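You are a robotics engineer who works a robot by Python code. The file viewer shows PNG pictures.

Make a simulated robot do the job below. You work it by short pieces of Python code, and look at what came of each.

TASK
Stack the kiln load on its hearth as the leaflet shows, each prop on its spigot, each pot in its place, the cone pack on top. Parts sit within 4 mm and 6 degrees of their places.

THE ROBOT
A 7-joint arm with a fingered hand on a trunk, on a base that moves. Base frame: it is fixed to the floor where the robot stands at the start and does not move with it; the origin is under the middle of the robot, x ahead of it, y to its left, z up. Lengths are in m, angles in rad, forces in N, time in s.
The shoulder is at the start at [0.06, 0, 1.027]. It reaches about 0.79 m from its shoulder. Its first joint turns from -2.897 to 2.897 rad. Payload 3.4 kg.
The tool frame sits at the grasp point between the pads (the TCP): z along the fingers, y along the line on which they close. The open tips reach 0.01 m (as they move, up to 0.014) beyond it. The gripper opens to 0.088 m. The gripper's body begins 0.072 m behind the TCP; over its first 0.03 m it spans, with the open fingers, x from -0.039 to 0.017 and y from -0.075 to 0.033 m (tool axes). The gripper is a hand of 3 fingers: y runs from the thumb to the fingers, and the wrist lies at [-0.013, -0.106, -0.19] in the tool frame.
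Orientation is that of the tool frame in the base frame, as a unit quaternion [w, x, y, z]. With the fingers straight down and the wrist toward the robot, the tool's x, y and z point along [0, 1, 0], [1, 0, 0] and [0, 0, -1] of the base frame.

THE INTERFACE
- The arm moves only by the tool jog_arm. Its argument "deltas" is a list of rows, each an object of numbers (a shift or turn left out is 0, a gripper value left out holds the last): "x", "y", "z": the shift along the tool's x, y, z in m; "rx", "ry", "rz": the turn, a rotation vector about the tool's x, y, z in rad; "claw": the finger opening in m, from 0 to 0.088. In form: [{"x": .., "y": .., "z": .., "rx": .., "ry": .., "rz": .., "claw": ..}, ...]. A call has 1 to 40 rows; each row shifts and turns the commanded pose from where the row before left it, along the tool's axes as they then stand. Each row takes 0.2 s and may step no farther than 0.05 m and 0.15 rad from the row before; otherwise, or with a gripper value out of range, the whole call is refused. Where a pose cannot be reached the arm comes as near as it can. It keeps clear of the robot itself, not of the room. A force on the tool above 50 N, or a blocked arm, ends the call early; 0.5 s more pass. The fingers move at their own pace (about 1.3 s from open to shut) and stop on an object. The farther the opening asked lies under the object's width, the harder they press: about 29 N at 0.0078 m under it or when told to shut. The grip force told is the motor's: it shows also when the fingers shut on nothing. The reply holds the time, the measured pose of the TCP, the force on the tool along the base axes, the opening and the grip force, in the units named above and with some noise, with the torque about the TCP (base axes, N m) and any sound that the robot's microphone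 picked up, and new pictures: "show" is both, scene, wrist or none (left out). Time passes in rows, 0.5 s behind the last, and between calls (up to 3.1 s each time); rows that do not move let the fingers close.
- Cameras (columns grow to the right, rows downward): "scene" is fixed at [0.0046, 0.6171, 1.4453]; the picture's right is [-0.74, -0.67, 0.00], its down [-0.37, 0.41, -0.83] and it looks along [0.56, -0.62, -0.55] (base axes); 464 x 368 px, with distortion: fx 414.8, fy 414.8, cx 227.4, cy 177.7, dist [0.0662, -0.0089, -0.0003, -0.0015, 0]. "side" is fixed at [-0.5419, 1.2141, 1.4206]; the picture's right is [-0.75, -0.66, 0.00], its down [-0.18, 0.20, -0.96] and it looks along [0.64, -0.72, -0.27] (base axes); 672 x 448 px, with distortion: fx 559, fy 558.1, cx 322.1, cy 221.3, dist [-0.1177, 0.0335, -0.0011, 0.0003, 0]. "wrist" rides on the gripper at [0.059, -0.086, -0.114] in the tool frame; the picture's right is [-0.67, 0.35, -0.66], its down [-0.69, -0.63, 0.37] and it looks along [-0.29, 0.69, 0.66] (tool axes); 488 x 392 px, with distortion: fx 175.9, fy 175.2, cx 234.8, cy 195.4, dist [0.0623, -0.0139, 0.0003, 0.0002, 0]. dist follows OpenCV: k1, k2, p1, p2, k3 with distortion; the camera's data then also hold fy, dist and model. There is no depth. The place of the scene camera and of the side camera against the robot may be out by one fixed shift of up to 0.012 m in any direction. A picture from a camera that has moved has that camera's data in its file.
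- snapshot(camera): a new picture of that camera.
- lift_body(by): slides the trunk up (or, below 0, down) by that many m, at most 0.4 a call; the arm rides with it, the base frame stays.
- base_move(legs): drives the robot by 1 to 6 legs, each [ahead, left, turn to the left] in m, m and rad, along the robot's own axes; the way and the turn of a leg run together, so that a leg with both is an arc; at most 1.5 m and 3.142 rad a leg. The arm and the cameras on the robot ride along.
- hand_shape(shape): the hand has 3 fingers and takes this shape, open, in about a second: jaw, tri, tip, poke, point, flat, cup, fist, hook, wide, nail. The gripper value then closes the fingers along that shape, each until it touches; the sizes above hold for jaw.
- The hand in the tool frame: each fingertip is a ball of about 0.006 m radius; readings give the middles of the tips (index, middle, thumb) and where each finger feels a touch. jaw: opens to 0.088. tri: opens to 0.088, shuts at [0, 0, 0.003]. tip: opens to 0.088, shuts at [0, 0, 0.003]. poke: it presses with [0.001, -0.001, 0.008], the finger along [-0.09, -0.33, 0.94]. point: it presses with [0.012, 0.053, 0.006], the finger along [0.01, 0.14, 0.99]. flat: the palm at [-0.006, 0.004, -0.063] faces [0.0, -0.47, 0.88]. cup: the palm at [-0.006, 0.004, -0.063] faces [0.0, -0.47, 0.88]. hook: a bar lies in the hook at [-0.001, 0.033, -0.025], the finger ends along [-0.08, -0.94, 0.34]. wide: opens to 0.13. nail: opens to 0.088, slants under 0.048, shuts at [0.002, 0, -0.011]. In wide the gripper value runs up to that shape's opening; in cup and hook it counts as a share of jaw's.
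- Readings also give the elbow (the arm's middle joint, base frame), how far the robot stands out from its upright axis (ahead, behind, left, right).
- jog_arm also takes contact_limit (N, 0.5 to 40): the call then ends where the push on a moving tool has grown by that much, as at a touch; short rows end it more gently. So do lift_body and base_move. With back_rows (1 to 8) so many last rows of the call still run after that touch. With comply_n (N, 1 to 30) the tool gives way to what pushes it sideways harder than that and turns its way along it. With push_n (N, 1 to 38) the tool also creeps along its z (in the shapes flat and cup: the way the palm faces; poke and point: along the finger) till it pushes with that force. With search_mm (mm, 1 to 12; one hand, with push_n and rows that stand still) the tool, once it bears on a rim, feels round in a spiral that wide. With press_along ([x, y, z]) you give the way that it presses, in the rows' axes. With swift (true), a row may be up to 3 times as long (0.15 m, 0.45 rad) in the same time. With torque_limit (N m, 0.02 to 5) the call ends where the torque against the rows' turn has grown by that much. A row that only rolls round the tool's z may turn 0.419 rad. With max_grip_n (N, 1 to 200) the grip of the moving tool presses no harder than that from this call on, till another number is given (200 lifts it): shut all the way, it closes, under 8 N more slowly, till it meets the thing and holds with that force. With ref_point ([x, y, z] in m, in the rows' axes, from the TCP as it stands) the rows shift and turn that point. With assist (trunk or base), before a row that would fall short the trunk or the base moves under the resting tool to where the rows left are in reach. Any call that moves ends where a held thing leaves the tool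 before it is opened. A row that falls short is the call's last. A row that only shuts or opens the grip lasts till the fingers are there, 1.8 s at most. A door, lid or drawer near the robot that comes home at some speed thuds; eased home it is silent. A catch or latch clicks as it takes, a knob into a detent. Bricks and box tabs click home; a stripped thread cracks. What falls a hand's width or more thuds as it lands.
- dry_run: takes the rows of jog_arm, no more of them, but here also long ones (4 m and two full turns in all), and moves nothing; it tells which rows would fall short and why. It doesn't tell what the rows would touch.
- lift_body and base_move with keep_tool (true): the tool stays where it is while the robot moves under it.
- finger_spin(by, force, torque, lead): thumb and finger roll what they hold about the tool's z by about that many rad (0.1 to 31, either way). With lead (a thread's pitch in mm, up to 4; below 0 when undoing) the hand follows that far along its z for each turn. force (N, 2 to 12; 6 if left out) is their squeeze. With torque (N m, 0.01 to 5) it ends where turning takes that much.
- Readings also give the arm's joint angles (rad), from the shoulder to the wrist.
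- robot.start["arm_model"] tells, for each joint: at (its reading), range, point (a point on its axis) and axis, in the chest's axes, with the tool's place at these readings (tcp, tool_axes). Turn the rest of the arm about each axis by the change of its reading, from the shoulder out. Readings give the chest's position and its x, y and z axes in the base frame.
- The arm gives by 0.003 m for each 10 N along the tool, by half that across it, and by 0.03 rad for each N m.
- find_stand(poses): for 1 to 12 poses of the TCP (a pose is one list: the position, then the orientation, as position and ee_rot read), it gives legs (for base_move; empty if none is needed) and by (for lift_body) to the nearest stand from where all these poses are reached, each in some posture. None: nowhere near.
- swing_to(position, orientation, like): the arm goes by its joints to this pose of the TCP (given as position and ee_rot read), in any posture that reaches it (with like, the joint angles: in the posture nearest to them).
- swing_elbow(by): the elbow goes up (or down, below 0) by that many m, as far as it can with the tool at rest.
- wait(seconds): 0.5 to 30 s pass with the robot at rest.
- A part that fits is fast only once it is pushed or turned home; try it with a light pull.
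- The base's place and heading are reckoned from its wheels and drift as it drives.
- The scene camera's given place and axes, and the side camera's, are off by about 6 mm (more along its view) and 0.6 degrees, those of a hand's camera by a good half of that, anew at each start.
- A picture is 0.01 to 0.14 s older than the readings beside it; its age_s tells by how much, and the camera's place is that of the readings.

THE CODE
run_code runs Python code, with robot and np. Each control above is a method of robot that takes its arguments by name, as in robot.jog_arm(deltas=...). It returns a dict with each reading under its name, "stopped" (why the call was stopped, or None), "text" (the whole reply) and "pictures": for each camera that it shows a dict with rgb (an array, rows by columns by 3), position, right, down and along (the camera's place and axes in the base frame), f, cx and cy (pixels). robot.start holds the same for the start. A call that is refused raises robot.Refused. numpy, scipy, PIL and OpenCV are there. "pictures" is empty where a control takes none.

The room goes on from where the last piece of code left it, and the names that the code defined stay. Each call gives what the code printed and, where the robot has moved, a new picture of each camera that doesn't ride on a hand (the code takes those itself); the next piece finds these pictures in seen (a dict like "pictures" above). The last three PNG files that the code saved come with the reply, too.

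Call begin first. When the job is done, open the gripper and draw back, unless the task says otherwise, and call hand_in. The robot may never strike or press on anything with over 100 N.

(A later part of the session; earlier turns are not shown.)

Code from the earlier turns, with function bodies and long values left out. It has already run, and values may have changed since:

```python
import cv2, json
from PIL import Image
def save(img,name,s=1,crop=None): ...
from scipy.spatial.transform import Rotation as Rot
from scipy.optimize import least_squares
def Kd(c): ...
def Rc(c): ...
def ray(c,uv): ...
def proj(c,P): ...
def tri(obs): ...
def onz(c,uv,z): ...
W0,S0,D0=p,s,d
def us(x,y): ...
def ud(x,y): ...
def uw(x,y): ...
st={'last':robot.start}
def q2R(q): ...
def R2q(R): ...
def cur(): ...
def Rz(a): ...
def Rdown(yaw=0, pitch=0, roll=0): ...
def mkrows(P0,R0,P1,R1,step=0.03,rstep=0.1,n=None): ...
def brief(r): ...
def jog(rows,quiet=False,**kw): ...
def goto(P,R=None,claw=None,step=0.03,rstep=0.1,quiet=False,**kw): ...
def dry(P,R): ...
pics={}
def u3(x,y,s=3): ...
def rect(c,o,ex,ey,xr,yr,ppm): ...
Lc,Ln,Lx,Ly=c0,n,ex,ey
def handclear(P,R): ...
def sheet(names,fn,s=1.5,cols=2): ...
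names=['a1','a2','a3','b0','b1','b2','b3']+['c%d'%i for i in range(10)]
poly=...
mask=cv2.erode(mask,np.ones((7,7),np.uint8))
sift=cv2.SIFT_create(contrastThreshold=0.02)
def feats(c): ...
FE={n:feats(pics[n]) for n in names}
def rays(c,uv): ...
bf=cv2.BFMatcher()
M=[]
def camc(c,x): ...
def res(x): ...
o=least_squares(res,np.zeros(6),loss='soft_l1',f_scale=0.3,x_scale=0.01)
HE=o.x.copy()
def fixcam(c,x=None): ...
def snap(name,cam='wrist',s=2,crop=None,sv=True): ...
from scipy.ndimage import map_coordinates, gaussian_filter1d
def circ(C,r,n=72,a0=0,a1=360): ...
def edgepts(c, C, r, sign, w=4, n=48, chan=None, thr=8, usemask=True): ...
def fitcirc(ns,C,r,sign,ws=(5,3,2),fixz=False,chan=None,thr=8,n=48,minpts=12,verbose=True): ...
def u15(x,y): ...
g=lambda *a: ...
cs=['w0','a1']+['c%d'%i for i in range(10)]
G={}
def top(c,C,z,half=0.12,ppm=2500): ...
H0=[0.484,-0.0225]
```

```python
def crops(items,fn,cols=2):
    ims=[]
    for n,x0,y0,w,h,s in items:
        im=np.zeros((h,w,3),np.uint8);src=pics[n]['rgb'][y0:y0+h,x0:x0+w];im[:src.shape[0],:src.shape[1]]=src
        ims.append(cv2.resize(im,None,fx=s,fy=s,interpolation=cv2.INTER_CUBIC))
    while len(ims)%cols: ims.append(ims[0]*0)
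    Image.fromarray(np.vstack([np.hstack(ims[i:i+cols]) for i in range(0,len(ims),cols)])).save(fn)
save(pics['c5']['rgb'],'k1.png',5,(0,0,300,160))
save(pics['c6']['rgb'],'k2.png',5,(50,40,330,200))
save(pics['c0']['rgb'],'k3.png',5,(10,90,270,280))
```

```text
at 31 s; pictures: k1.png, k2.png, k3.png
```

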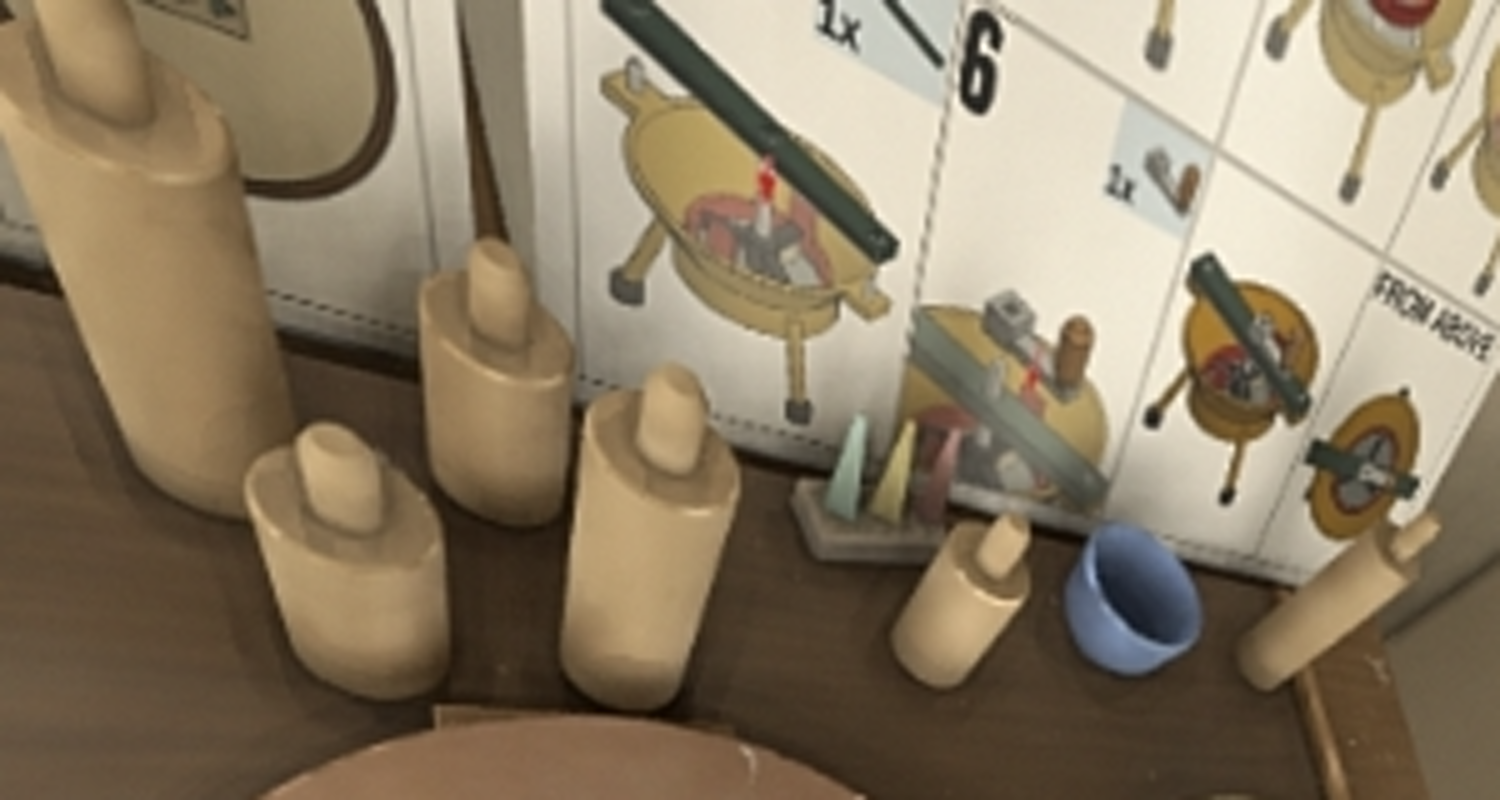

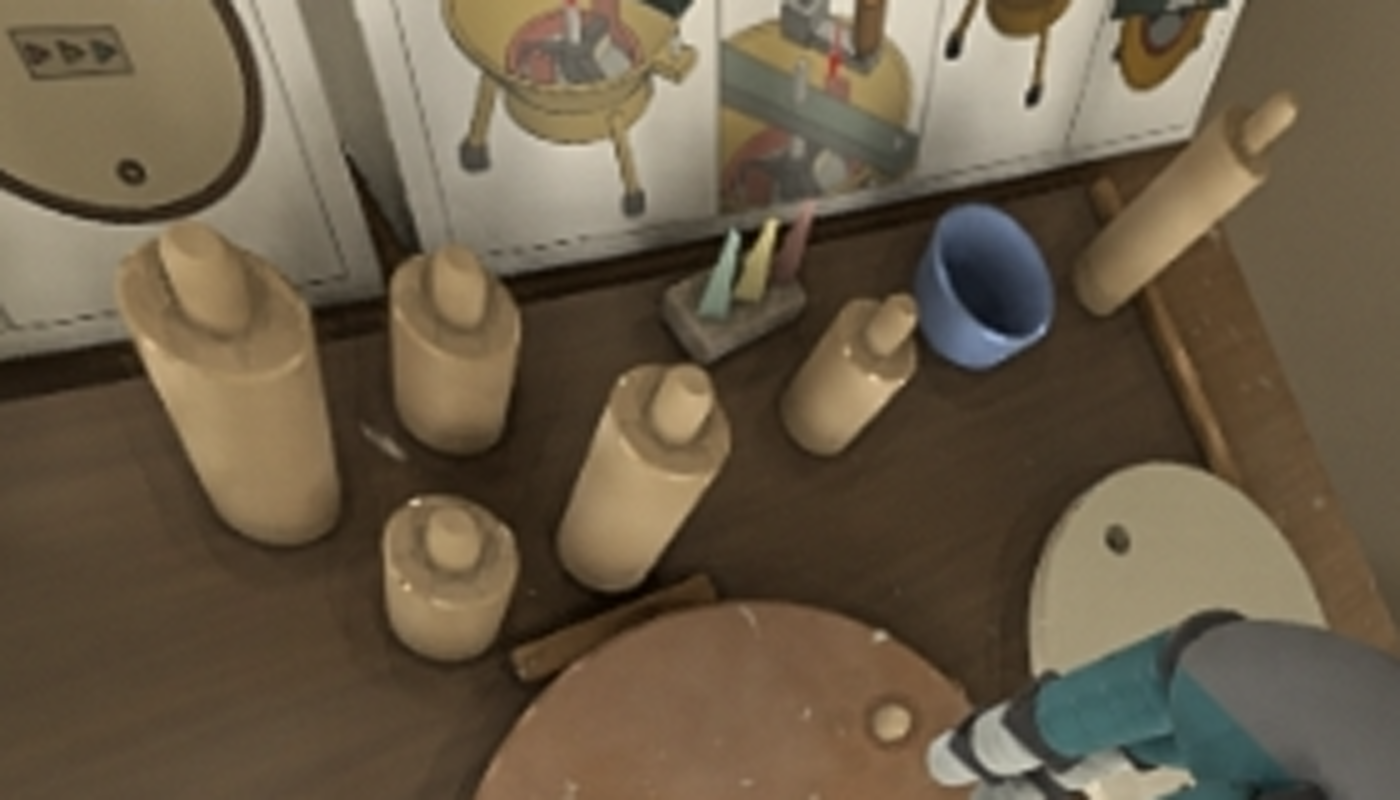

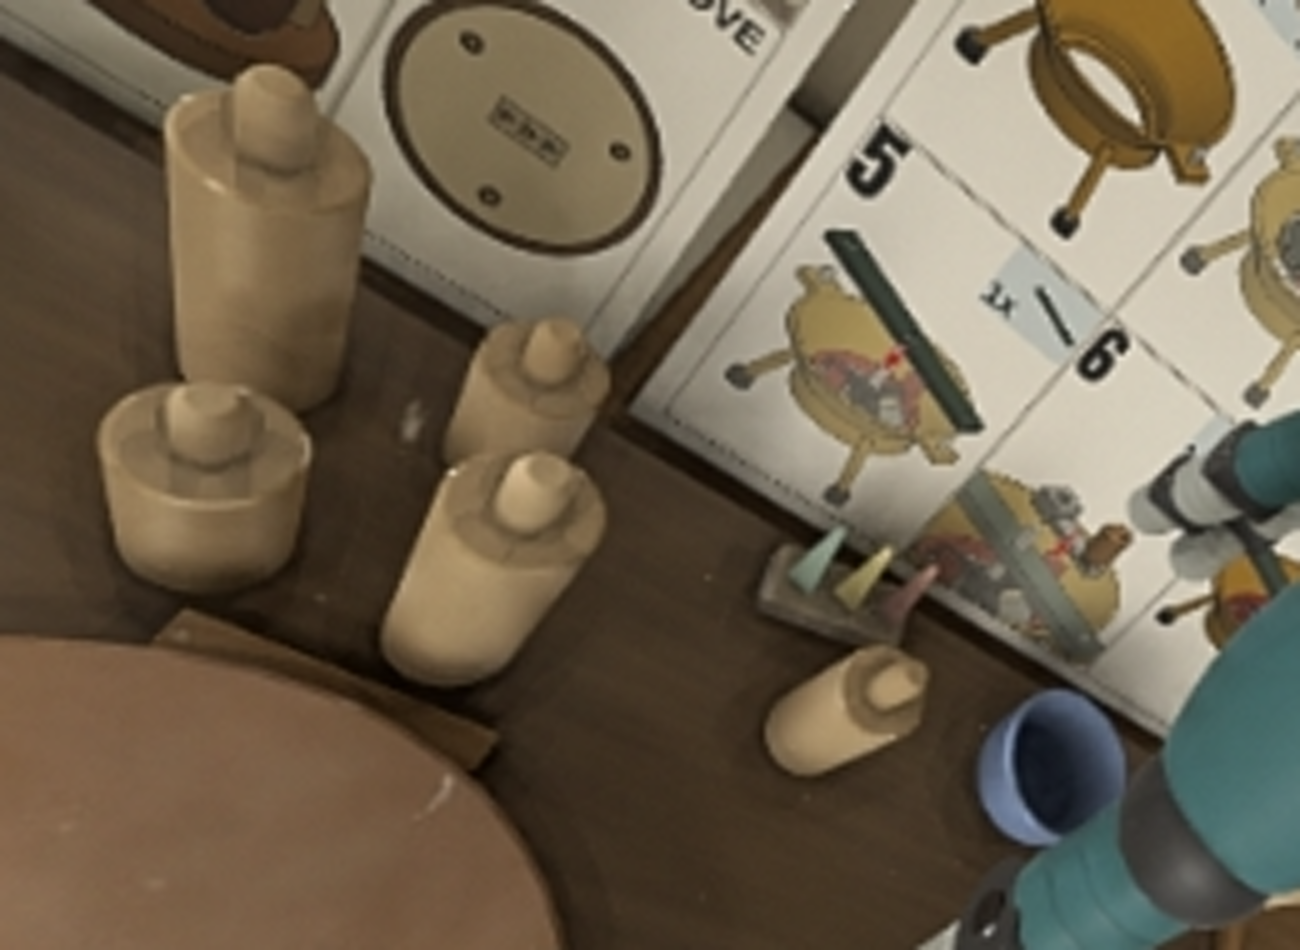

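```python
def cz(n,x,y,x0,y0,s): return (pics[n],((x+.5)/s-.5+x0,(y+.5)/s-.5+y0))
k1=lambda x,y:cz('c5',x,y,0,0,5);k2=lambda x,y:cz('c6',x,y,50,40,5);k3=lambda x,y:cz('c0',x,y,10,90,5)
T={'T1':[k2(190,245),k3(270,85)],'S1':[k1(325,440),k2(455,525),k3(205,402)],'S2':[k1(492,252),k2(458,262),k3(560,335)],'T2':[k1(672,378),k2(688,382),k3(545,470)],'S3':[k1(1016,524),k2(903,307),k3(912,678)],'T3':[k1(1432,520),k2(1287,102)],
'bowl':[k1(1143,585),k2(995,272),k3(1068,765)],'green':[k1(862,415),k2(733,230),k3(843,527)],'yel':[k1(910,420),k2(772,218),k3(888,547)],'red':[k1(955,428),k2(808,203),k3(933,567)]}
for k,o in T.items(): print(k,*tri(o))
print('shoulders')
T={'T1':[k2(215,305),k3(267,148)],'S1':[k1(345,505),k2(450,548),k3(205,445)],'S2':[k1(497,325),k2(455,305),k3(545,368)],'T2':[k1(662,452),k2(672,420),k3(527,508)],'S3':[k1(993,562),k2(880,338),k3(885,690)]}
for k,o in T.items(): print(k,*tri(o))
print('pack corner top',tri([k1(795,503),k2(665,293),k3(785,545)]), tri([k1(810,535),k2(700,335),k3(762,592)]))
print('cup',g(('c7',899,645),('c8',150,148),('c9',987,156)))
print('vase',g(('c7',1036,735),('c8',287,236),('c9',1034,232),('c4',231,51)))
print('tray spot',tri([k2(383,440),k3(413,422)]))
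```

```text
T1 [0.6252 0.1054 0.9415] [[0.1, 0.2], [0.1, -0.1]]
S1 [0.5892 0.0673 0.9064] [[0.8, 1.0], [0.0, -0.4], [-0.6, -0.7]]
S2 [0.6555 0.0572 0.9065] [[0.4, 1.1], [0.3, -0.1], [-0.1, -0.8]]
T2 [0.6117 0.0177 0.9436] [[0.0, 0.6], [0.1, -0.5], [-0.4, -0.2]]
S3 [ 0.6669 -0.0717  0.9068] [[-0.2, 0.4], [0.3, -0.1], [0.1, -0.4]]
T3 [ 0.7488 -0.2347  0.9441] [[-0.2, 0.1], [0.2, -0.1]]
bowl [ 0.7152 -0.1431  0.87  ] [[0.3, 0.2], [-0.0, -0.1], [-0.2, -0.2]]
green [ 0.6937 -0.0244  0.8892] [[-0.3, -0.3], [0.1, 0.0], [0.1, 0.2]]
yel [ 0.7002 -0.0379  0.8912] [[-0.3, 0.1], [0.2, -0.5], [-0.1, 0.2]]
red [ 0.7095 -0.0525  0.8901] [[-0.2, 0.2], [0.2, -0.7], [-0.3, 0.2]]
shoulders
T1 [0.6246 0.1045 0.924 ] [[0.1, 0.3], [0.2, -0.2]]
S1 [0.5898 0.067  0.8869] [[-0.2, 0.6], [0.5, 0.2], [0.5, -0.8]]
S2 [0.6565 0.0571 0.8867] [[-0.3, 0.1], [0.2, -0.0], [0.1, -0.1]]
T2 [0.612  0.0169 0.9236] [[0.3, -0.2], [-0.3, -0.1], [-0.3, 0.3]]
S3 [ 0.6674 -0.0722  0.8885] [[-0.2, -0.2], [0.0, -0.2], [-0.0, 0.4]]
pack corner top (array([ 0.7058, -0.0169,  0.8329]), [[0.2, -1.9], [-0.9, 0.7], [-0.1, 1.4]]) (array([ 0.6841, -0.0241,  0.8433]), [[0.8, -0.6], [-0.5, 1.4], [0.4, -0.4]])
cup (array([0.5415, 0.3112, 0.8933]), [[0.1, 1.0], [0.7, -0.3], [-0.1, -0.5]])
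vase (array([0.5788, 0.1983, 0.9102]), [[-0.3, -0.6], [-1.0, 1.2], [0.9, -0.5], [0.4, 0.9]])
tray spot (array([0.6442, 0.0762, 0.8299]), [[0.0, 0.1], [0.0, -0.0]])
at 31 s; pictures: none, as the robot has not moved
```

```python
ZT=0.834
def ovl(n,curves,s=4,crop=None,col=(255,0,0)):
    c=pics[n] if isinstance(n,str) else n
    img=c['rgb'];x0=y0=0
    if crop:
        x0,y0,x1,y1=[int(v) for v in crop]
        pad=cv2.copyMakeBorder(img,300,300,300,300,cv2.BORDER_CONSTANT);img=pad[y0+300:y1+300,x0+300:x1+300]
    im=np.ascontiguousarray(cv2.resize(img,None,fx=s,fy=s,interpolation=cv2.INTER_CUBIC))
    for cu in curves:
        cu=np.atleast_2d(cu)
        if ((cu-c['position'])@c['along']).min()<0.02: continue
        uv=(proj(c,cu)-[x0,y0]+.5)*s-.5
        for u in uv:
            if np.abs(u).max()<1e4: cv2.circle(im,(int(round(u[0])),int(round(u[1]))),1,col,-1)
    return im
def tile(ims,fn,cols=2):
    ims=list(ims)
    while len(ims)%cols: ims.append(ims[0]*0)
    Image.fromarray(np.vstack([np.hstack(ims[i:i+cols]) for i in range(0,len(ims),cols)])).save(fn)
def around(n,P,curves,h=50,s=5):
    c=pics[n] if isinstance(n,str) else n
    u=np.clip(np.round(proj(c,P)[0]).astype(int),-100,[c['rgb'].shape[1]+100,c['rgb'].shape[0]+100]);return ovl(n,curves,s,(u[0]-h,u[1]-h,u[0]+h,u[1]+h))
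PR={'T1':[0.6248,0.1048],'T2':[0.612,0.0172],'T3':[0.7485,-0.2347],'S1':[0.5896,0.067],'S2':[0.656,0.0571],'S3':[0.6672,-0.072]}
def propc(xy,h,z0=ZT,r=0.015): return [circ([*xy,z0],r,30),circ([*xy,z0+h],r,30),circ([*xy,z0+h+0.016],0.0055,12)]
cv=sum([propc(v,0.09 if k[0]=='T' else 0.054) for k,v in PR.items()],[])
tile([ovl('c5',cv,5,(0,0,300,160)),ovl('c6',cv,5,(40,40,340,200))],'k1.png',1)
G['cup']=fitcirc(['a2','a3','c7','c8','c9'],[0.5415,0.3112,0.8933],0.026,1,ws=(5,3,2),thr=3)
G['vase']=fitcirc(['a1','a2','a3','c7','c8','c9','c4'],[0.5788,0.1983,0.9102],0.0095,1,ws=(3,2,2),thr=3,n=24)
G['bowl']=fitcirc(['c0','c1','c2','c3','c5','c6'],[0.7152,-0.1431,0.87],0.028,-1,ws=(4,3,2),thr=3,chan=[-1,0,1])
cupc=[circ([*G['cup'][:2],z],r,40) for z,r in[(G['cup'][2],G['cup'][3]),(G['cup'][2],0.03),(ZT,0.02),(ZT+0.025,0.028)]]
vasec=[circ([*G['vase'][:2],z],r,40) for z,r in[(G['vase'][2],0.014),(ZT,0.015),(ZT+0.028,0.027)]]
tile([around(n,G['cup'][:3]-[0,0,0.025],cupc,60,4) for n in('a2','a3','c8')]+[around(n,G['vase'][:3]-[0,0,0.04],vasec,40,6) for n in('a1','a2','a3')],'k2.png',3)
```

```text
[0.5427 0.3106 0.8977 0.0261] med res mm 0.57 [('a2', 42), ('a3', 48), ('c7', 48), ('c8', 48), ('c9', 48)]
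[0.5801 0.2001 0.9108 0.0109] med res mm 0.69 [('a1', 24), ('a2', 24), ('a3', 24), ('c7', 24), ('c8', 24), ('c9', 24), ('c4', 24)]
[ 0.7144 -0.1441  0.8687  0.0298] med res mm 0.71 [('c0', 18), ('c1', 48), ('c2', 48), ('c3', 40), ('c5', 39), ('c6', 41)]
at 31 s; pictures: k1.png, k2.png
```

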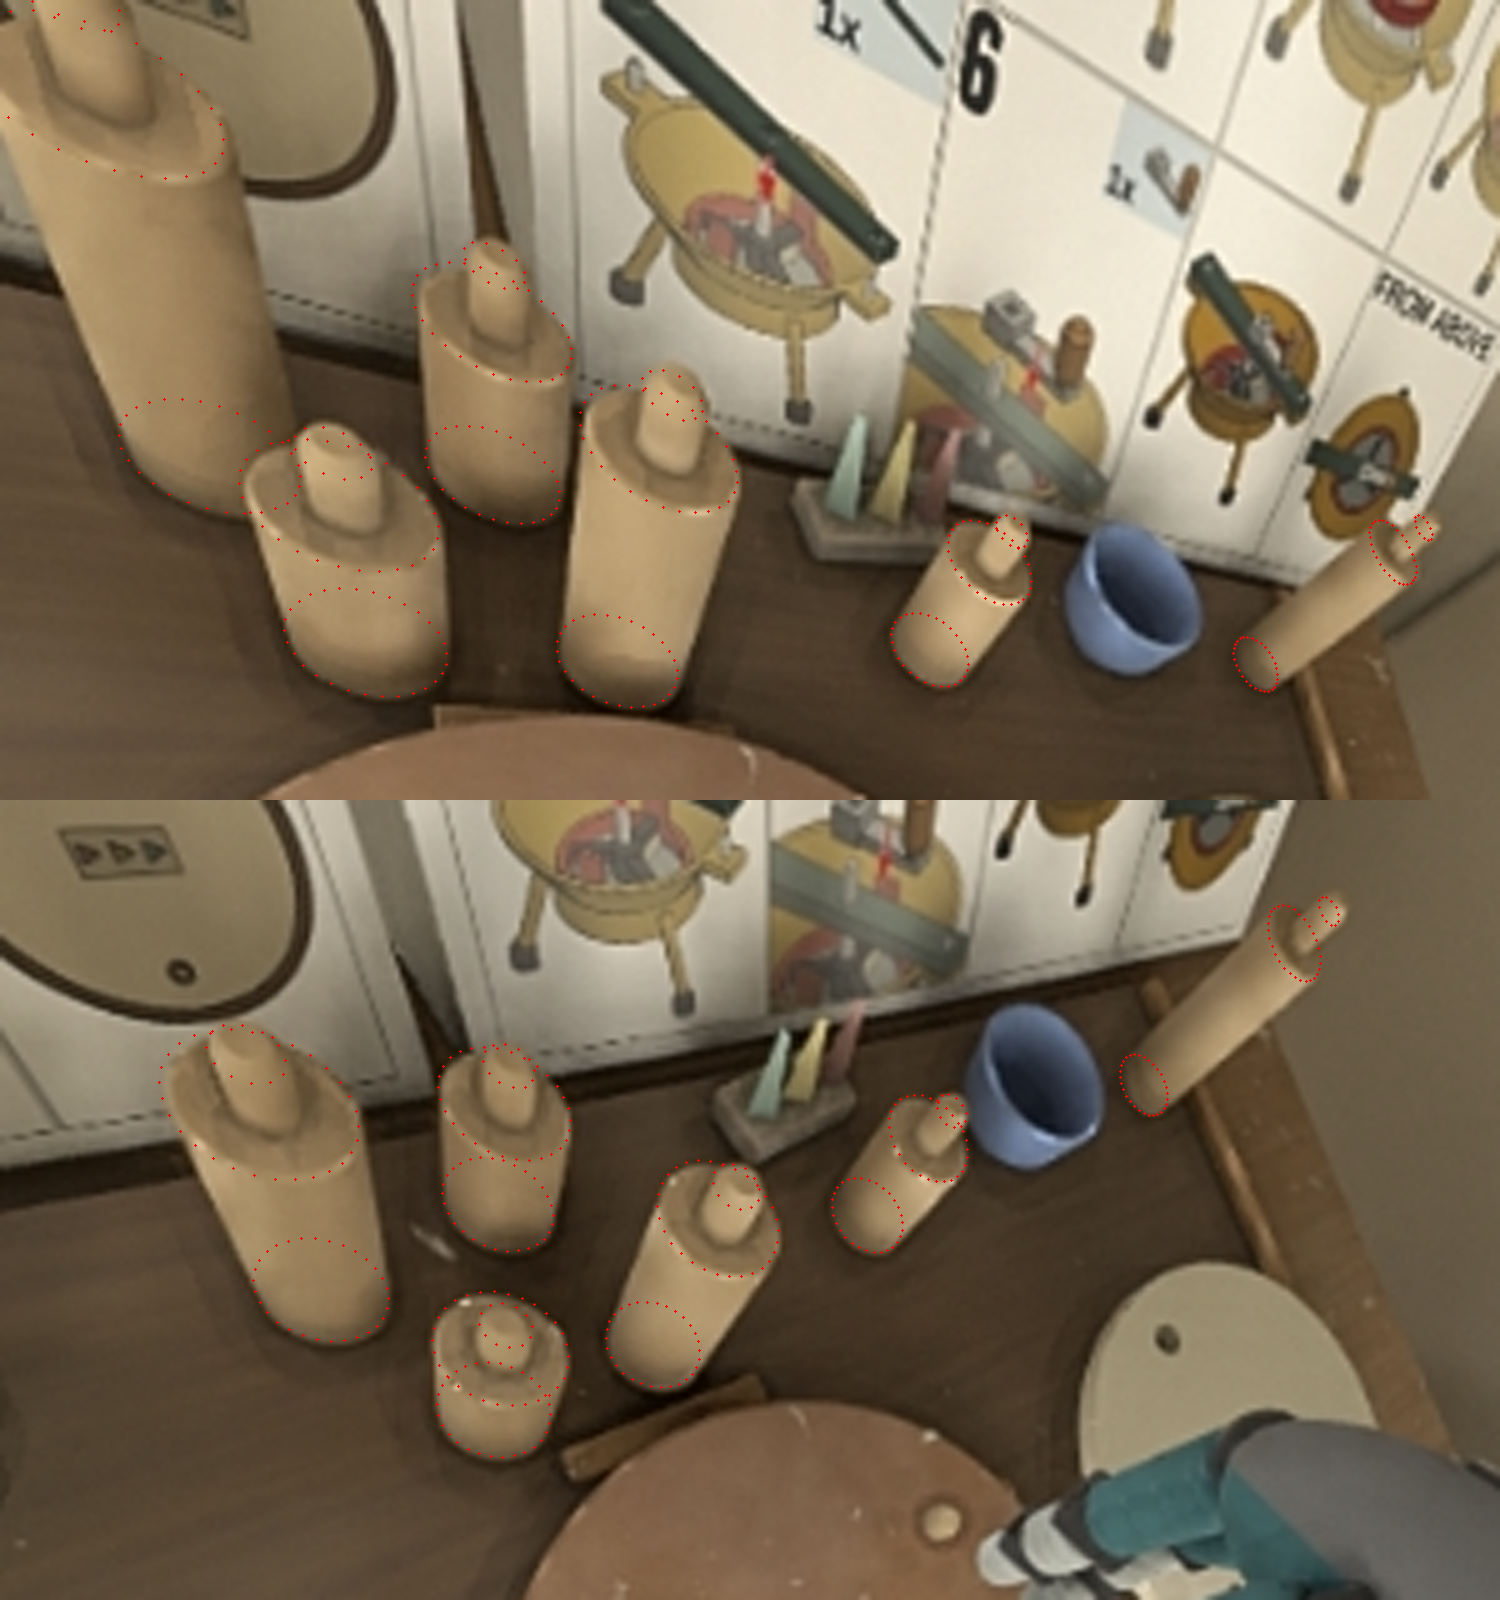

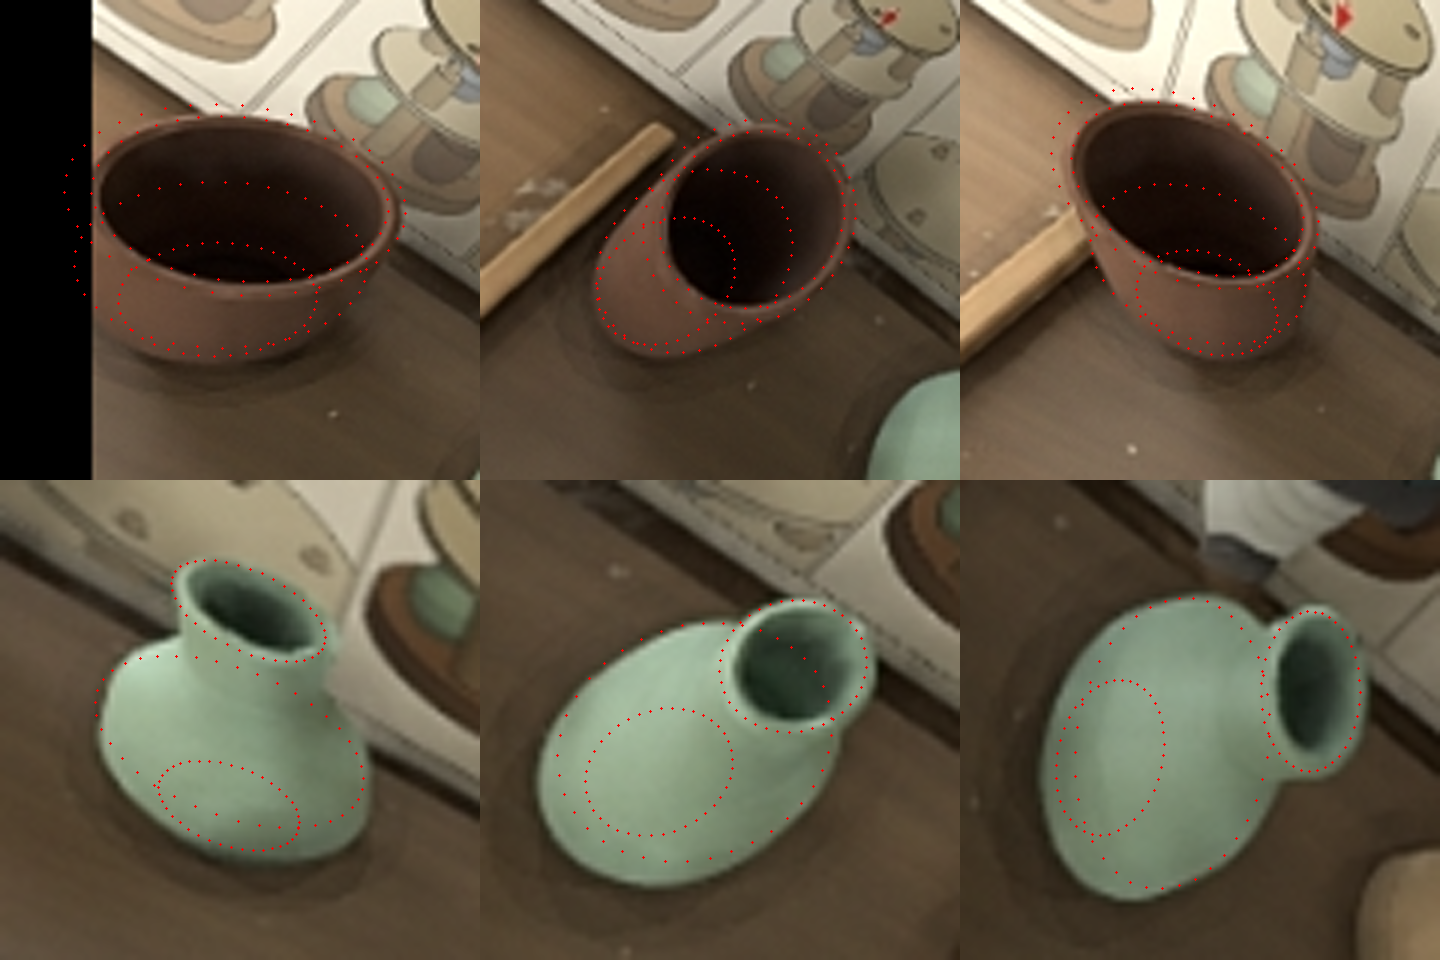

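```python
Z=dict(x=0.0)
def perr(P,R):
    p_,r_=cur();return np.array(P)-p_,np.degrees(Rot.from_matrix(R@r_.T).as_rotvec())
def goto(P,R=None,claw=None,step=0.025,rstep=0.08,settle=2,quiet=False,fix=0,**kw):
    P=np.array(P,float)
    P0,R0=cur()
    if R is None: R=st.get('R',R0)
    st['R']=R;st['P']=P
    rows=mkrows(P0,R0,P,R,step,rstep)+[dict(Z) for _ in range(settle)]
    if claw is not None: rows[0]['claw']=claw
    for i in range(0,len(rows),40):
        r=jog(rows[i:i+40],quiet=True,**kw)
        if r['stopped']: return r
    for _ in range(fix):
        e,a=perr(P,R)
        if (np.linalg.norm(e)<0.0005 and np.linalg.norm(a)<0.3) or np.linalg.norm(e)>0.008: break
        r=jog(mkrows(*cur(),P,R,n=1)+[dict(Z) for _ in range(2)],quiet=True,**kw)
        if r['stopped']: return r
    e,a=perr(P,R)
    if not quiet: brief(r);print('   err mm',np.round(e*1000,1),'deg',np.round(a,2))
    if np.linalg.norm(e)>0.008 or np.linalg.norm(a)>3:
        print(r['text']);raise RuntimeError('fell short')
    return r
def wait(s=0.5,quiet=False):
    r=robot.wait(seconds=s);st['last']=r
    if not quiet: brief(r)
    return r
wait()
goto([0.48,0.22,1.0],Rdown(10,0));wait();snap('d0',sv=False)
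goto([0.50,0.28,0.97],Rdown(-30,0));wait();snap('d1',sv=False)
goto([0.5415,0.311,0.96],Rdown(-30,0),fix=1);wait();snap('d2',sv=False)
sheet(['d0','d1','d2'],'s1.png')
```

```text
t 32.0 p [0.5002 0.0375 1.0208] F [-0.1, -0.4, 0.4] T [-0.01, -0.01, 0.01] w 0.0876 g 0.2 
t 35.0 p [0.4793 0.2198 0.9987] F [-0.3, -0.3, 0.1] T [0.02, 0.0, 0.0] w 0.0876 g 0.0 
   err mm [0.7 0.2 1.3] deg [ 0.29 -0.54 -0.14]
t 35.5 p [0.4796 0.2198 0.9992] F [-0.5, 0.7, 0.5] T [0.02, 0.01, 0.02] w 0.0876 g 0.1 
t 37.9 p [0.5017 0.2788 0.9672] F [0.8, 0.3, -0.1] T [-0.02, -0.01, 0.05] w 0.0876 g 0.0 
   err mm [-1.7  1.2  2.8] deg [0.04 0.16 0.1 ]
t 38.4 p [0.5017 0.2799 0.9692] F [-0.3, -0.6, -0.3] T [-0.02, -0.04, -0.02] w 0.0876 g 0.1 
t 40.2 p [0.5403 0.3108 0.9599] F [-0.5, 0.4, -0.1] T [-0.01, 0.02, 0.0] w 0.0876 g 0.1 
   err mm [1.2 0.2 0.1] deg [-0.2  -0.11  0.16]
t 40.7 p [0.5402 0.3106 0.96  ] F [-0.4, -0.2, 0.0] T [0.0, 0.0, 0.01] w 0.0876 g 0.1
at 41 s; pictures: scene, side, s1.png
```

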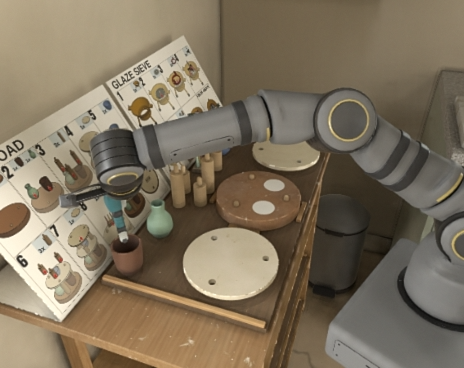

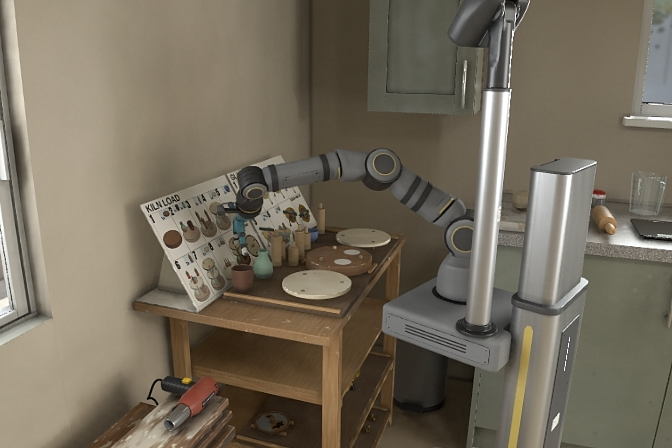

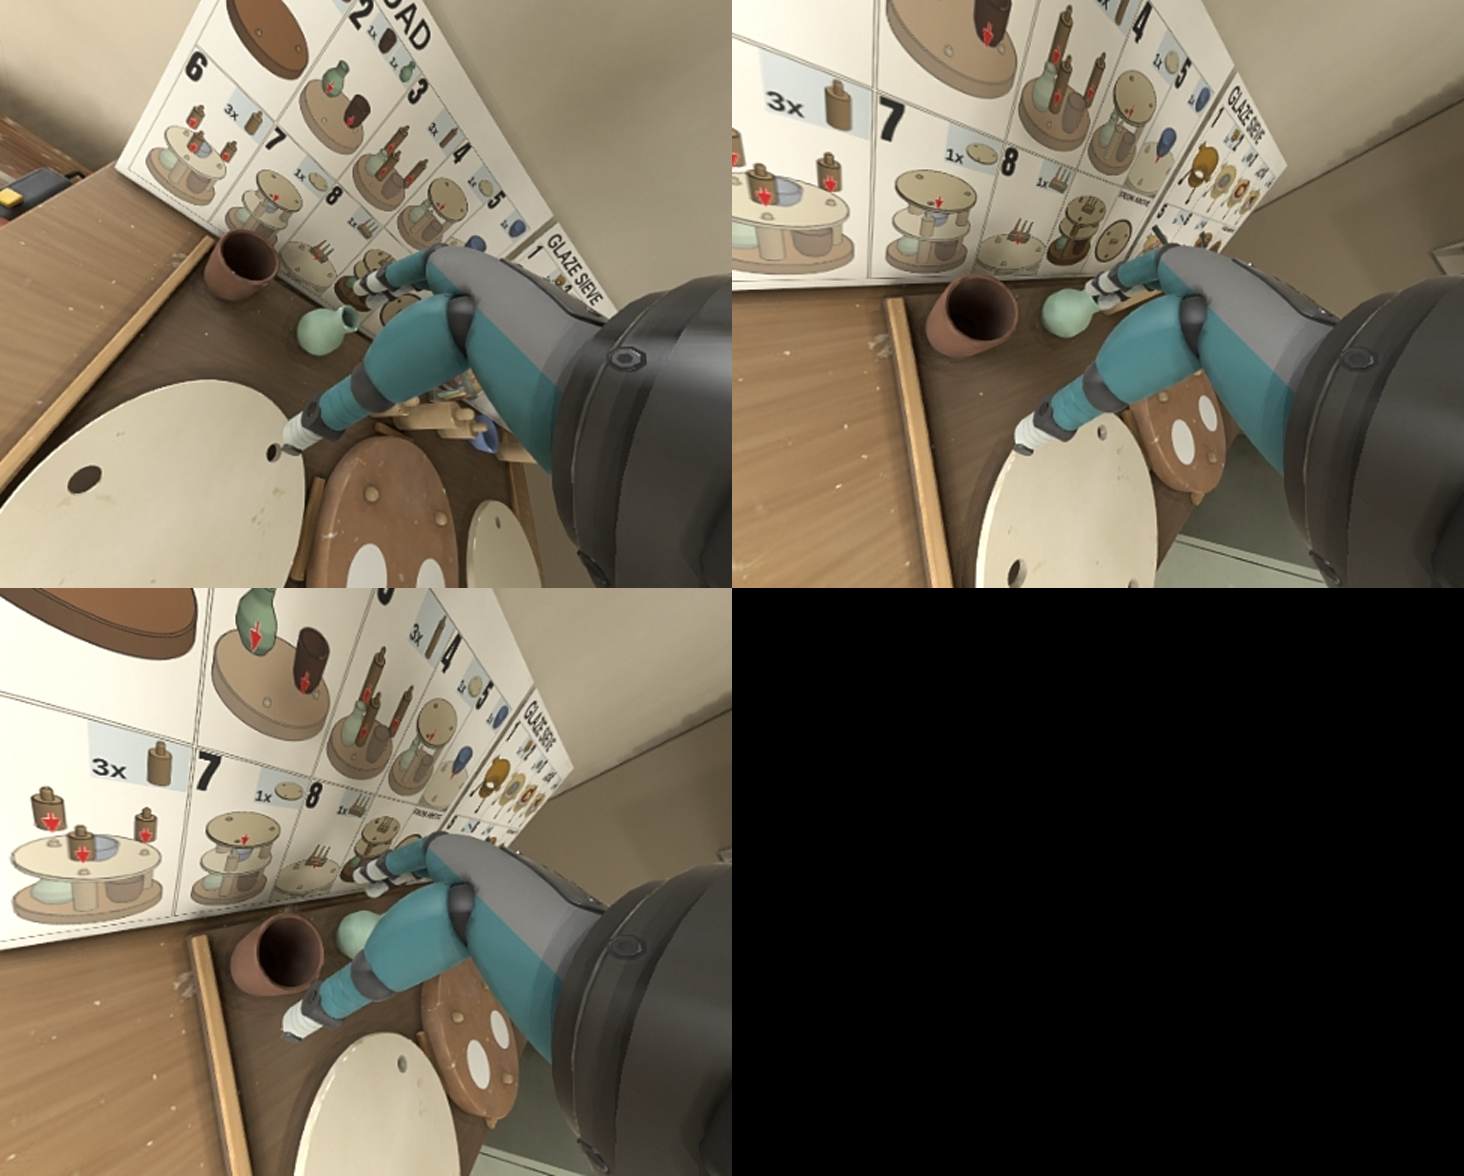

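```python
x=fitcirc(['a2','a3','c7','c8','c9','d0','d1','d2'],[0.5415,0.3112,0.8933],0.0255,1,ws=(1.5,1.5),thr=3)
cupc=[circ([0.5415,0.311,0.894],r,40) for r in (0.0255,0.029)]+[circ([0.5415,0.311,ZT],0.021,30)]
tile([around(n,[0.5415,0.311,0.875],cupc,45,5) for n in('d0','d1','d2')],'k2.png',3)
save(np.hstack([rect(pics[n],Lc,Lx,Ly,(-0.2,-0.02),(0.01,0.15),4000) for n in ('d1','d2')]),'l0.png')
```

```text
[0.5417 0.3102 0.8972 0.0256] med res mm 0.33 [('a2', 42), ('a3', 47), ('c7', 48), ('c8', 48), ('c9', 48), ('d0', 48), ('d1', 32), ('d2', 38)]
at 41 s; pictures: k2.png, l0.png
```

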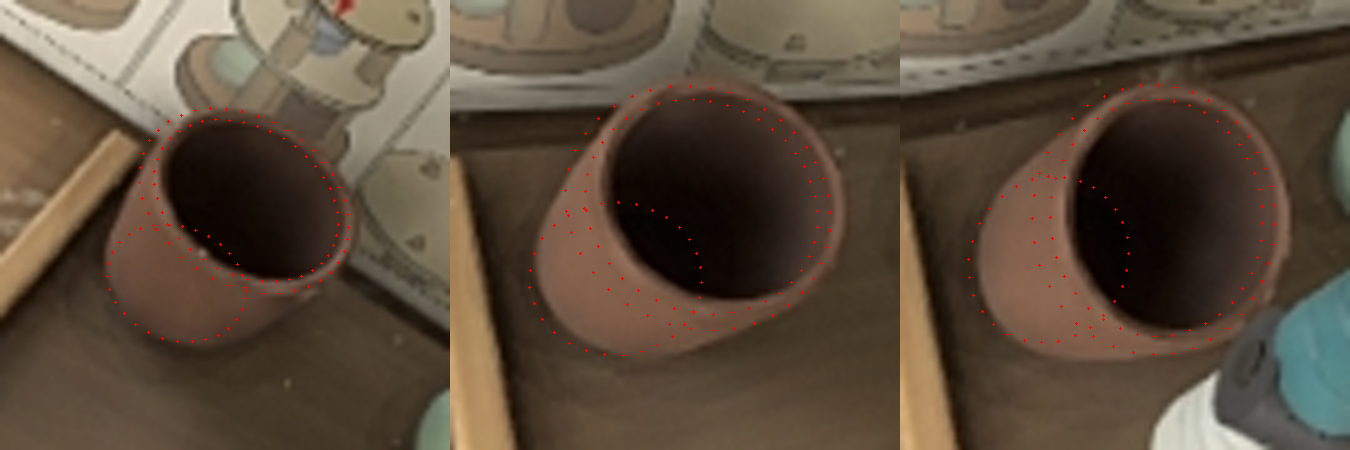

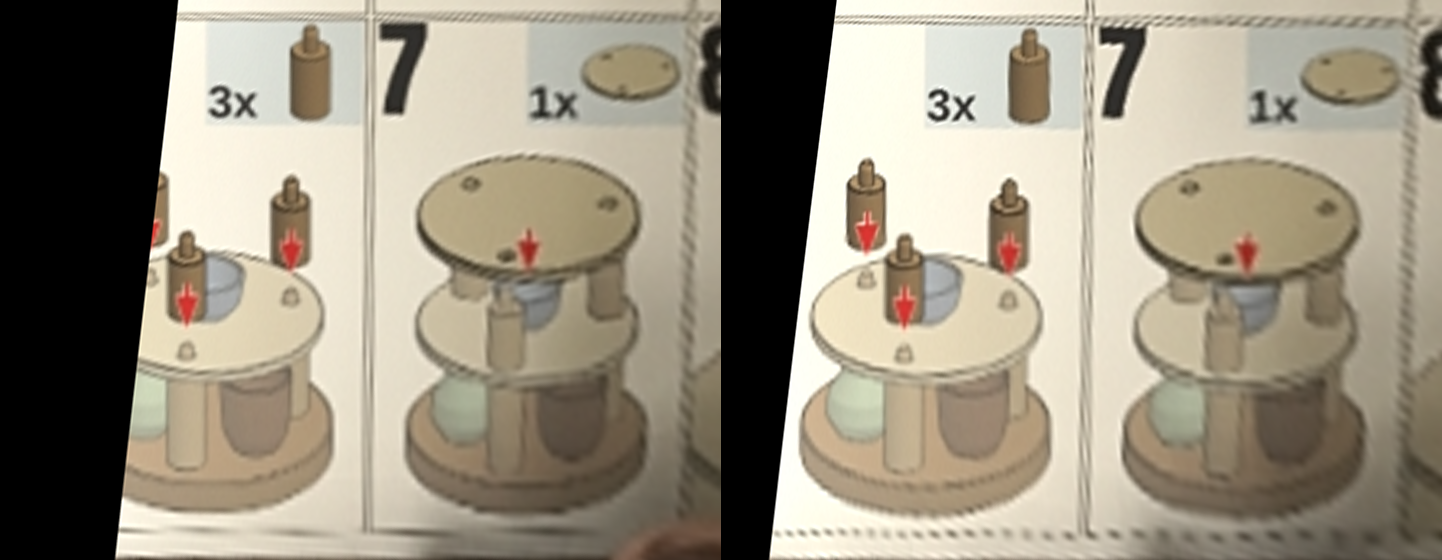

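```python
def grip(w,maxn=None,rows=1,**kw):
    if maxn: kw['max_grip_n']=maxn
    r=jog([dict(claw=w)]+[dict(Z) for _ in range(rows)],**kw);return r
R=Rdown(-30,0)
cupP=np.array([0.5422,0.3099,0.875])-R@np.array([-0.0015,0,0])
goto(cupP+[0,0,0.04],R,fix=1)
goto(cupP,R,contact_limit=4,step=0.01,fix=1)
snap('e0',sv=False)
r=grip(0.0,12,rows=2);print(r['text'])
snap('e1',sv=False);sheet(['e0','e1'],'s1.png')
```

```text
t 42.4 p [0.5445 0.3112 0.9165] F [0.0, -0.3, -1.0] T [0.03, 0.04, -0.01] w 0.0876 g 0.0 
   err mm [-1.5 -0.  -1.5] deg [0.4  0.23 0.1 ]
t 45.4 p [0.542  0.3123 0.8757] F [-0.3, -0.1, 0.3] T [-0.02, 0.03, 0.01] w 0.0876 g 0.1 
   err mm [ 1.  -1.1 -0.7] deg [ 0.06 -0.1  -0.41]
t 47.8 p [0.5422 0.3121 0.8756] F [0.6, -0.2, -0.1] T [0.04, -0.01, -0.04] w 0.0456 g 12.3 
t: 47.8
position: [0.5422, 0.3121, 0.8756]
ee_rot: [0.0, 0.864, 0.503, -0.002]
wrist_force: [0.6, -0.2, -0.1]
mean force: [0.21, -0.12, -0.05]
wrist_torque: [0.04, -0.01, -0.04]
gripper_width: 0.0456
grasp_force: 12.3
shape: jaw
fingertips: [[0.0046, 0.0289, 0.0046], [-0.0108, 0.0305, 0.0028], [0.0004, -0.0302, 0.0036]]
touch: [[0.0041, 0.0256, 0.0028], [-0.0092, 0.0258, 0.0029], [-0.0001, -0.0262, 0.0018]]
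joint angles: [-0.415, 0.977, 0.6, 1.1, -1.211, 1.243, 1.742]
elbow: [0.2627, 0.1132, 1.1474]
joints allow a turn about the tool's z of: [0.349, -2.269]
trunk travel left (down, up): [-0.5, 0.09]
robot x, y, heading: [-0.0016, 0.0029, -0.001]
stands out: [0.591, 0.245, 0.434, 0.236]
chest position: [0.0001, 0.0019, 1.0265]
chest axes: [[1.0, 0.0, 0.0], [0.0, 1.0, -0.0011], [0.0, 0.0011, 1.0]]
at 48 s; pictures: scene, side, s1.png
```

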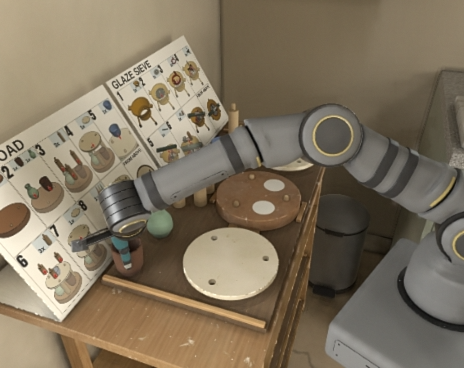

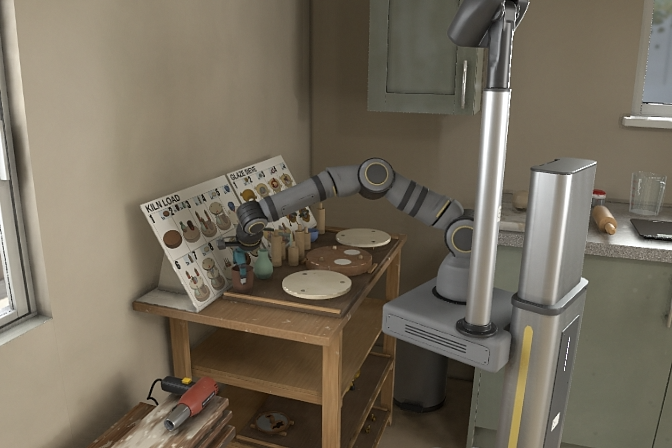

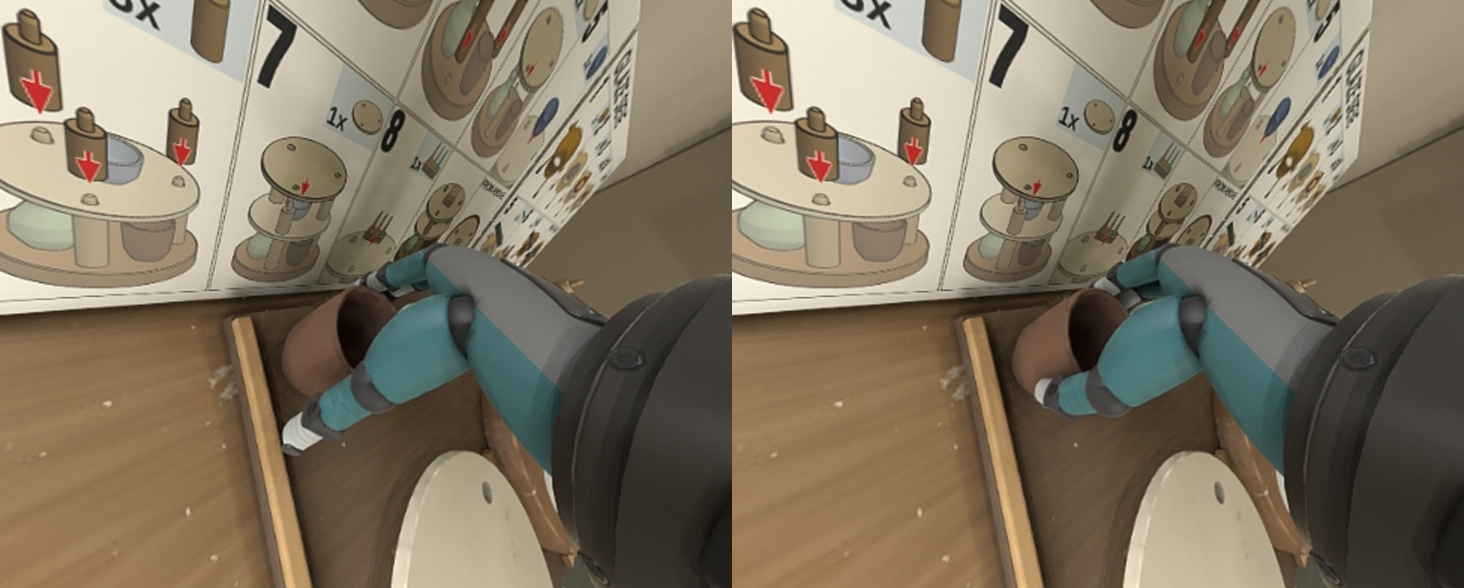

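```python
def hold(Pw):
    p_,R=cur();st['off']=R.T@(np.array(Pw)-p_);st['Ro']=R.T.copy();print('offset in tool',st['off'])
def held(c=None):
    p_,R=cur() if c is None else c['tool'];return p_+R@st['off'],R@st['Ro']
def hc(curves,c=None):
    p_,R=held(c);return [p_+cu@R.T for cu in curves]
hold([0.5422,0.3099,ZT])
cupm=[circ([0,0,0.061],r,40) for r in (0.0255,0.0285)]+[circ([0,0,0],0.02,30),circ([0,0,0.03],0.027,30)]
P,_=cur()
goto(P+[0,0,0.02],step=0.008);r=wait();print(r['mean force'] if 'mean force' in r else r['text'])
snap('e2',sv=False)
goto(P+[-0.02,-0.01,0.11],step=0.02)
R=Rdown(0,0)
def tcp_for(Pw,R): return np.array(Pw)-R@st['off']
goto([0.46,0.12,0.99],Rdown(-10,0))
goto(tcp_for([0.4766,-0.076,0.864+0.04],R),R,fix=1);wait()
snap('e3',sv=False)
tile([around(n,held(pics[n])[0]+[0,0,0.03],hc(cupm,pics[n])+[circ(G['pR'][:3],0.025)],60,4) for n in('e0','e2','e3')],'k2.png',3)
```

```text
offset in tool [-0.0018  0.0012  0.0416]
t 48.9 p [0.5414 0.3128 0.8949] F [-0.3, 0.3, -1.0] T [-0.03, 0.01, 0.01] w 0.0456 g 12.4 
   err mm [ 0.8 -0.7  0.7] deg [ 0.06 -0.1   0.16]
t 49.4 p [0.5414 0.3127 0.895 ] F [0.1, -0.6, -1.0] T [-0.03, 0.03, 0.03] w 0.0456 g 12.2 
[0.23, -0.35, -0.8]
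t 51.0 p [0.5226 0.3017 0.985 ] F [0.4, -0.2, -0.4] T [0.03, 0.01, -0.02] w 0.0456 g 12.1 
   err mm [-0.4  0.4  0.6] deg [-0.11  0.2   0.1 ]
t 53.2 p [0.4606 0.1181 0.9902] F [0.3, 0.8, -1.8] T [0.02, 0.02, -0.03] w 0.0453 g 11.7 
   err mm [-0.6  1.9 -0.2] deg [-0.42 -0.21 -0.02]
t 56.9 p [ 0.4752 -0.0736  0.9449] F [-0.6, 0.0, -1.1] T [-0.01, -0.03, -0.02] w 0.0454 g 11.7 
   err mm [ 0.2 -0.6  0.7] deg [ 0.   -0.32 -0.16]
t 57.4 p [ 0.4753 -0.0737  0.9448] F [0.1, -0.4, -0.6] T [-0.01, 0.01, -0.03] w 0.0454 g 11.8
at 57 s; pictures: scene, side, k2.png
```

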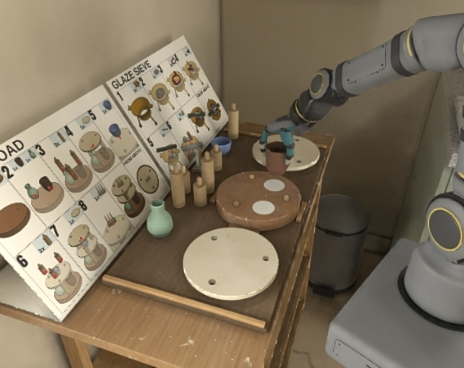

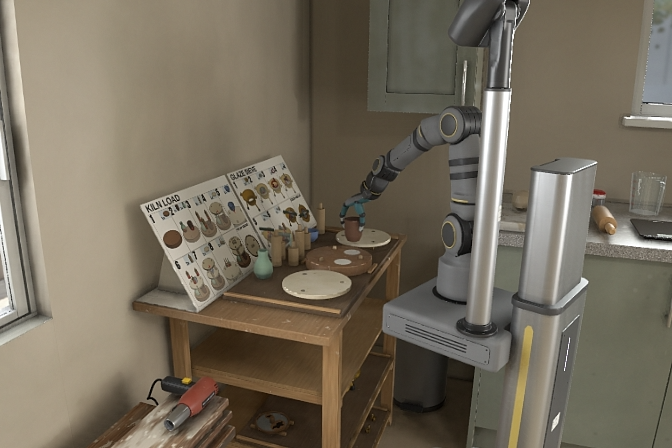

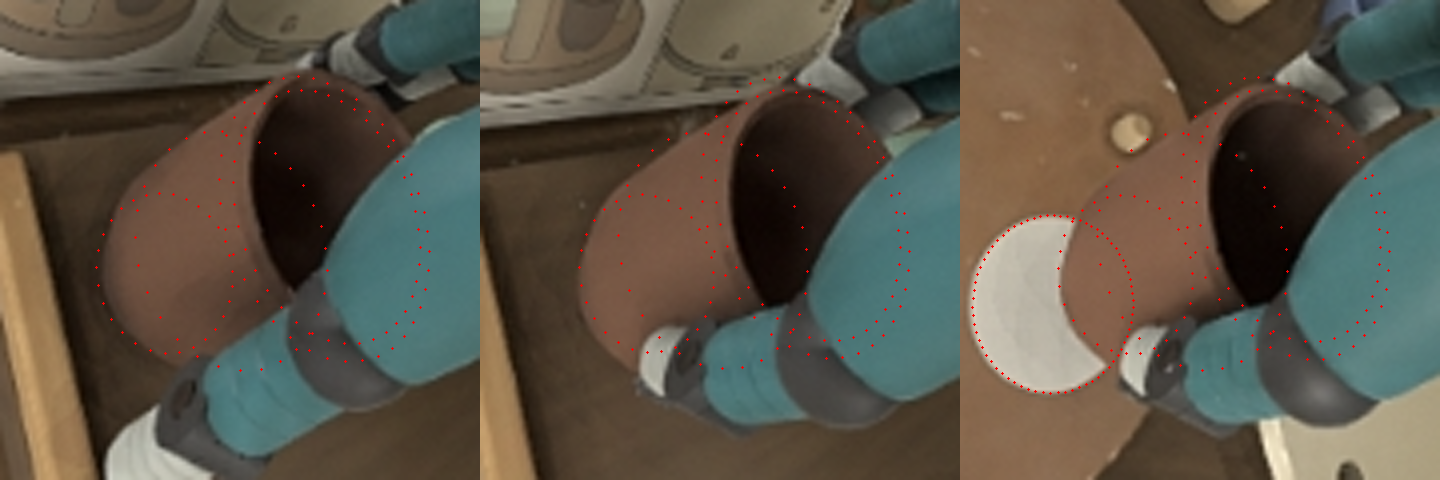

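```python
st['off']=np.array([-0.002,-0.0003,0.0416])
ZH=0.864
goto(tcp_for([0.4766,-0.076,ZH+0.008],R),R,step=0.012,fix=2)
print(held()[0])
def down(dist,lim=2.5,step=0.002,**kw):
    p_,R=cur();n=int(np.ceil(dist/step))
    r=jog(mkrows(p_,R,p_-[0,0,dist],R,n=n)+[dict(Z)],contact_limit=lim,**kw);return r
r=down(0.012);print(r['text']);print(held()[0]);r=wait();print(r['mean force'])
```

```text
t 59.8 p [ 0.479  -0.0734  0.9146] F [0.3, 0.2, -0.8] T [0.02, -0.04, 0.02] w 0.0456 g 12.3 
   err mm [-2.1 -0.6 -1. ] deg [-0.41  0.24 -0.16]
[ 0.4789 -0.0751  0.873 ]
t 61.8 p [ 0.4793 -0.0743  0.9056] F [0.3, -0.4, -1.6] T [-0.04, 0.03, -0.03] w 0.0456 g 11.8 STOP:stopped in row 7: the force on the tool changed by as much as was asked; the commanded pose now lies on the row's line, as far along as the tool got
t: 61.8
position: [0.4793, -0.0743, 0.9056]
ee_rot: [-0.001, 0.706, 0.708, 0.004]
wrist_force: [0.3, -0.4, -1.6]
wrist_torque: [-0.04, 0.03, -0.03]
gripper_width: 0.0456
grasp_force: 11.8
shape: jaw
fingertips: [[0.0048, 0.0288, 0.004], [-0.0088, 0.0297, 0.0033], [-0.0009, -0.0299, 0.0034]]
touch: [[0.0041, 0.0252, 0.0029], [-0.0082, 0.0259, 0.0024], [-0.0008, -0.0261, 0.0033]]
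joint angles: [0.565, 0.155, 0.305, 2.164, 0.56, 0.237, -0.785]
elbow: [0.1264, -0.0289, 1.279]
joints allow a turn about the tool's z of: [0.0, -3.142]
trunk travel left (down, up): [-0.5, 0.09]
robot x, y, heading: [-0.0016, 0.0029, -0.001]
stands out: [0.536, 0.245, 0.239, 0.236]
chest position: [-0.0006, 0.0001, 1.0282]
chest axes: [[1.0, 0.0, 0.0003], [0.0, 1.0, -0.0004], [-0.0003, 0.0004, 1.0]]
stopped in row 7: the force on the tool changed by as much as was asked; the commanded pose now lies on the row's line, as far along as the tool got
[ 0.4792 -0.076   0.864 ]
t 62.3 p [ 0.4795 -0.0747  0.9054] F [0.1, 0.0, 0.3] T [-0.04, 0.06, 0.03] w 0.0456 g 12.1 
[-0.16, 0.12, 0.14]
at 62 s; pictures: scene, side
```

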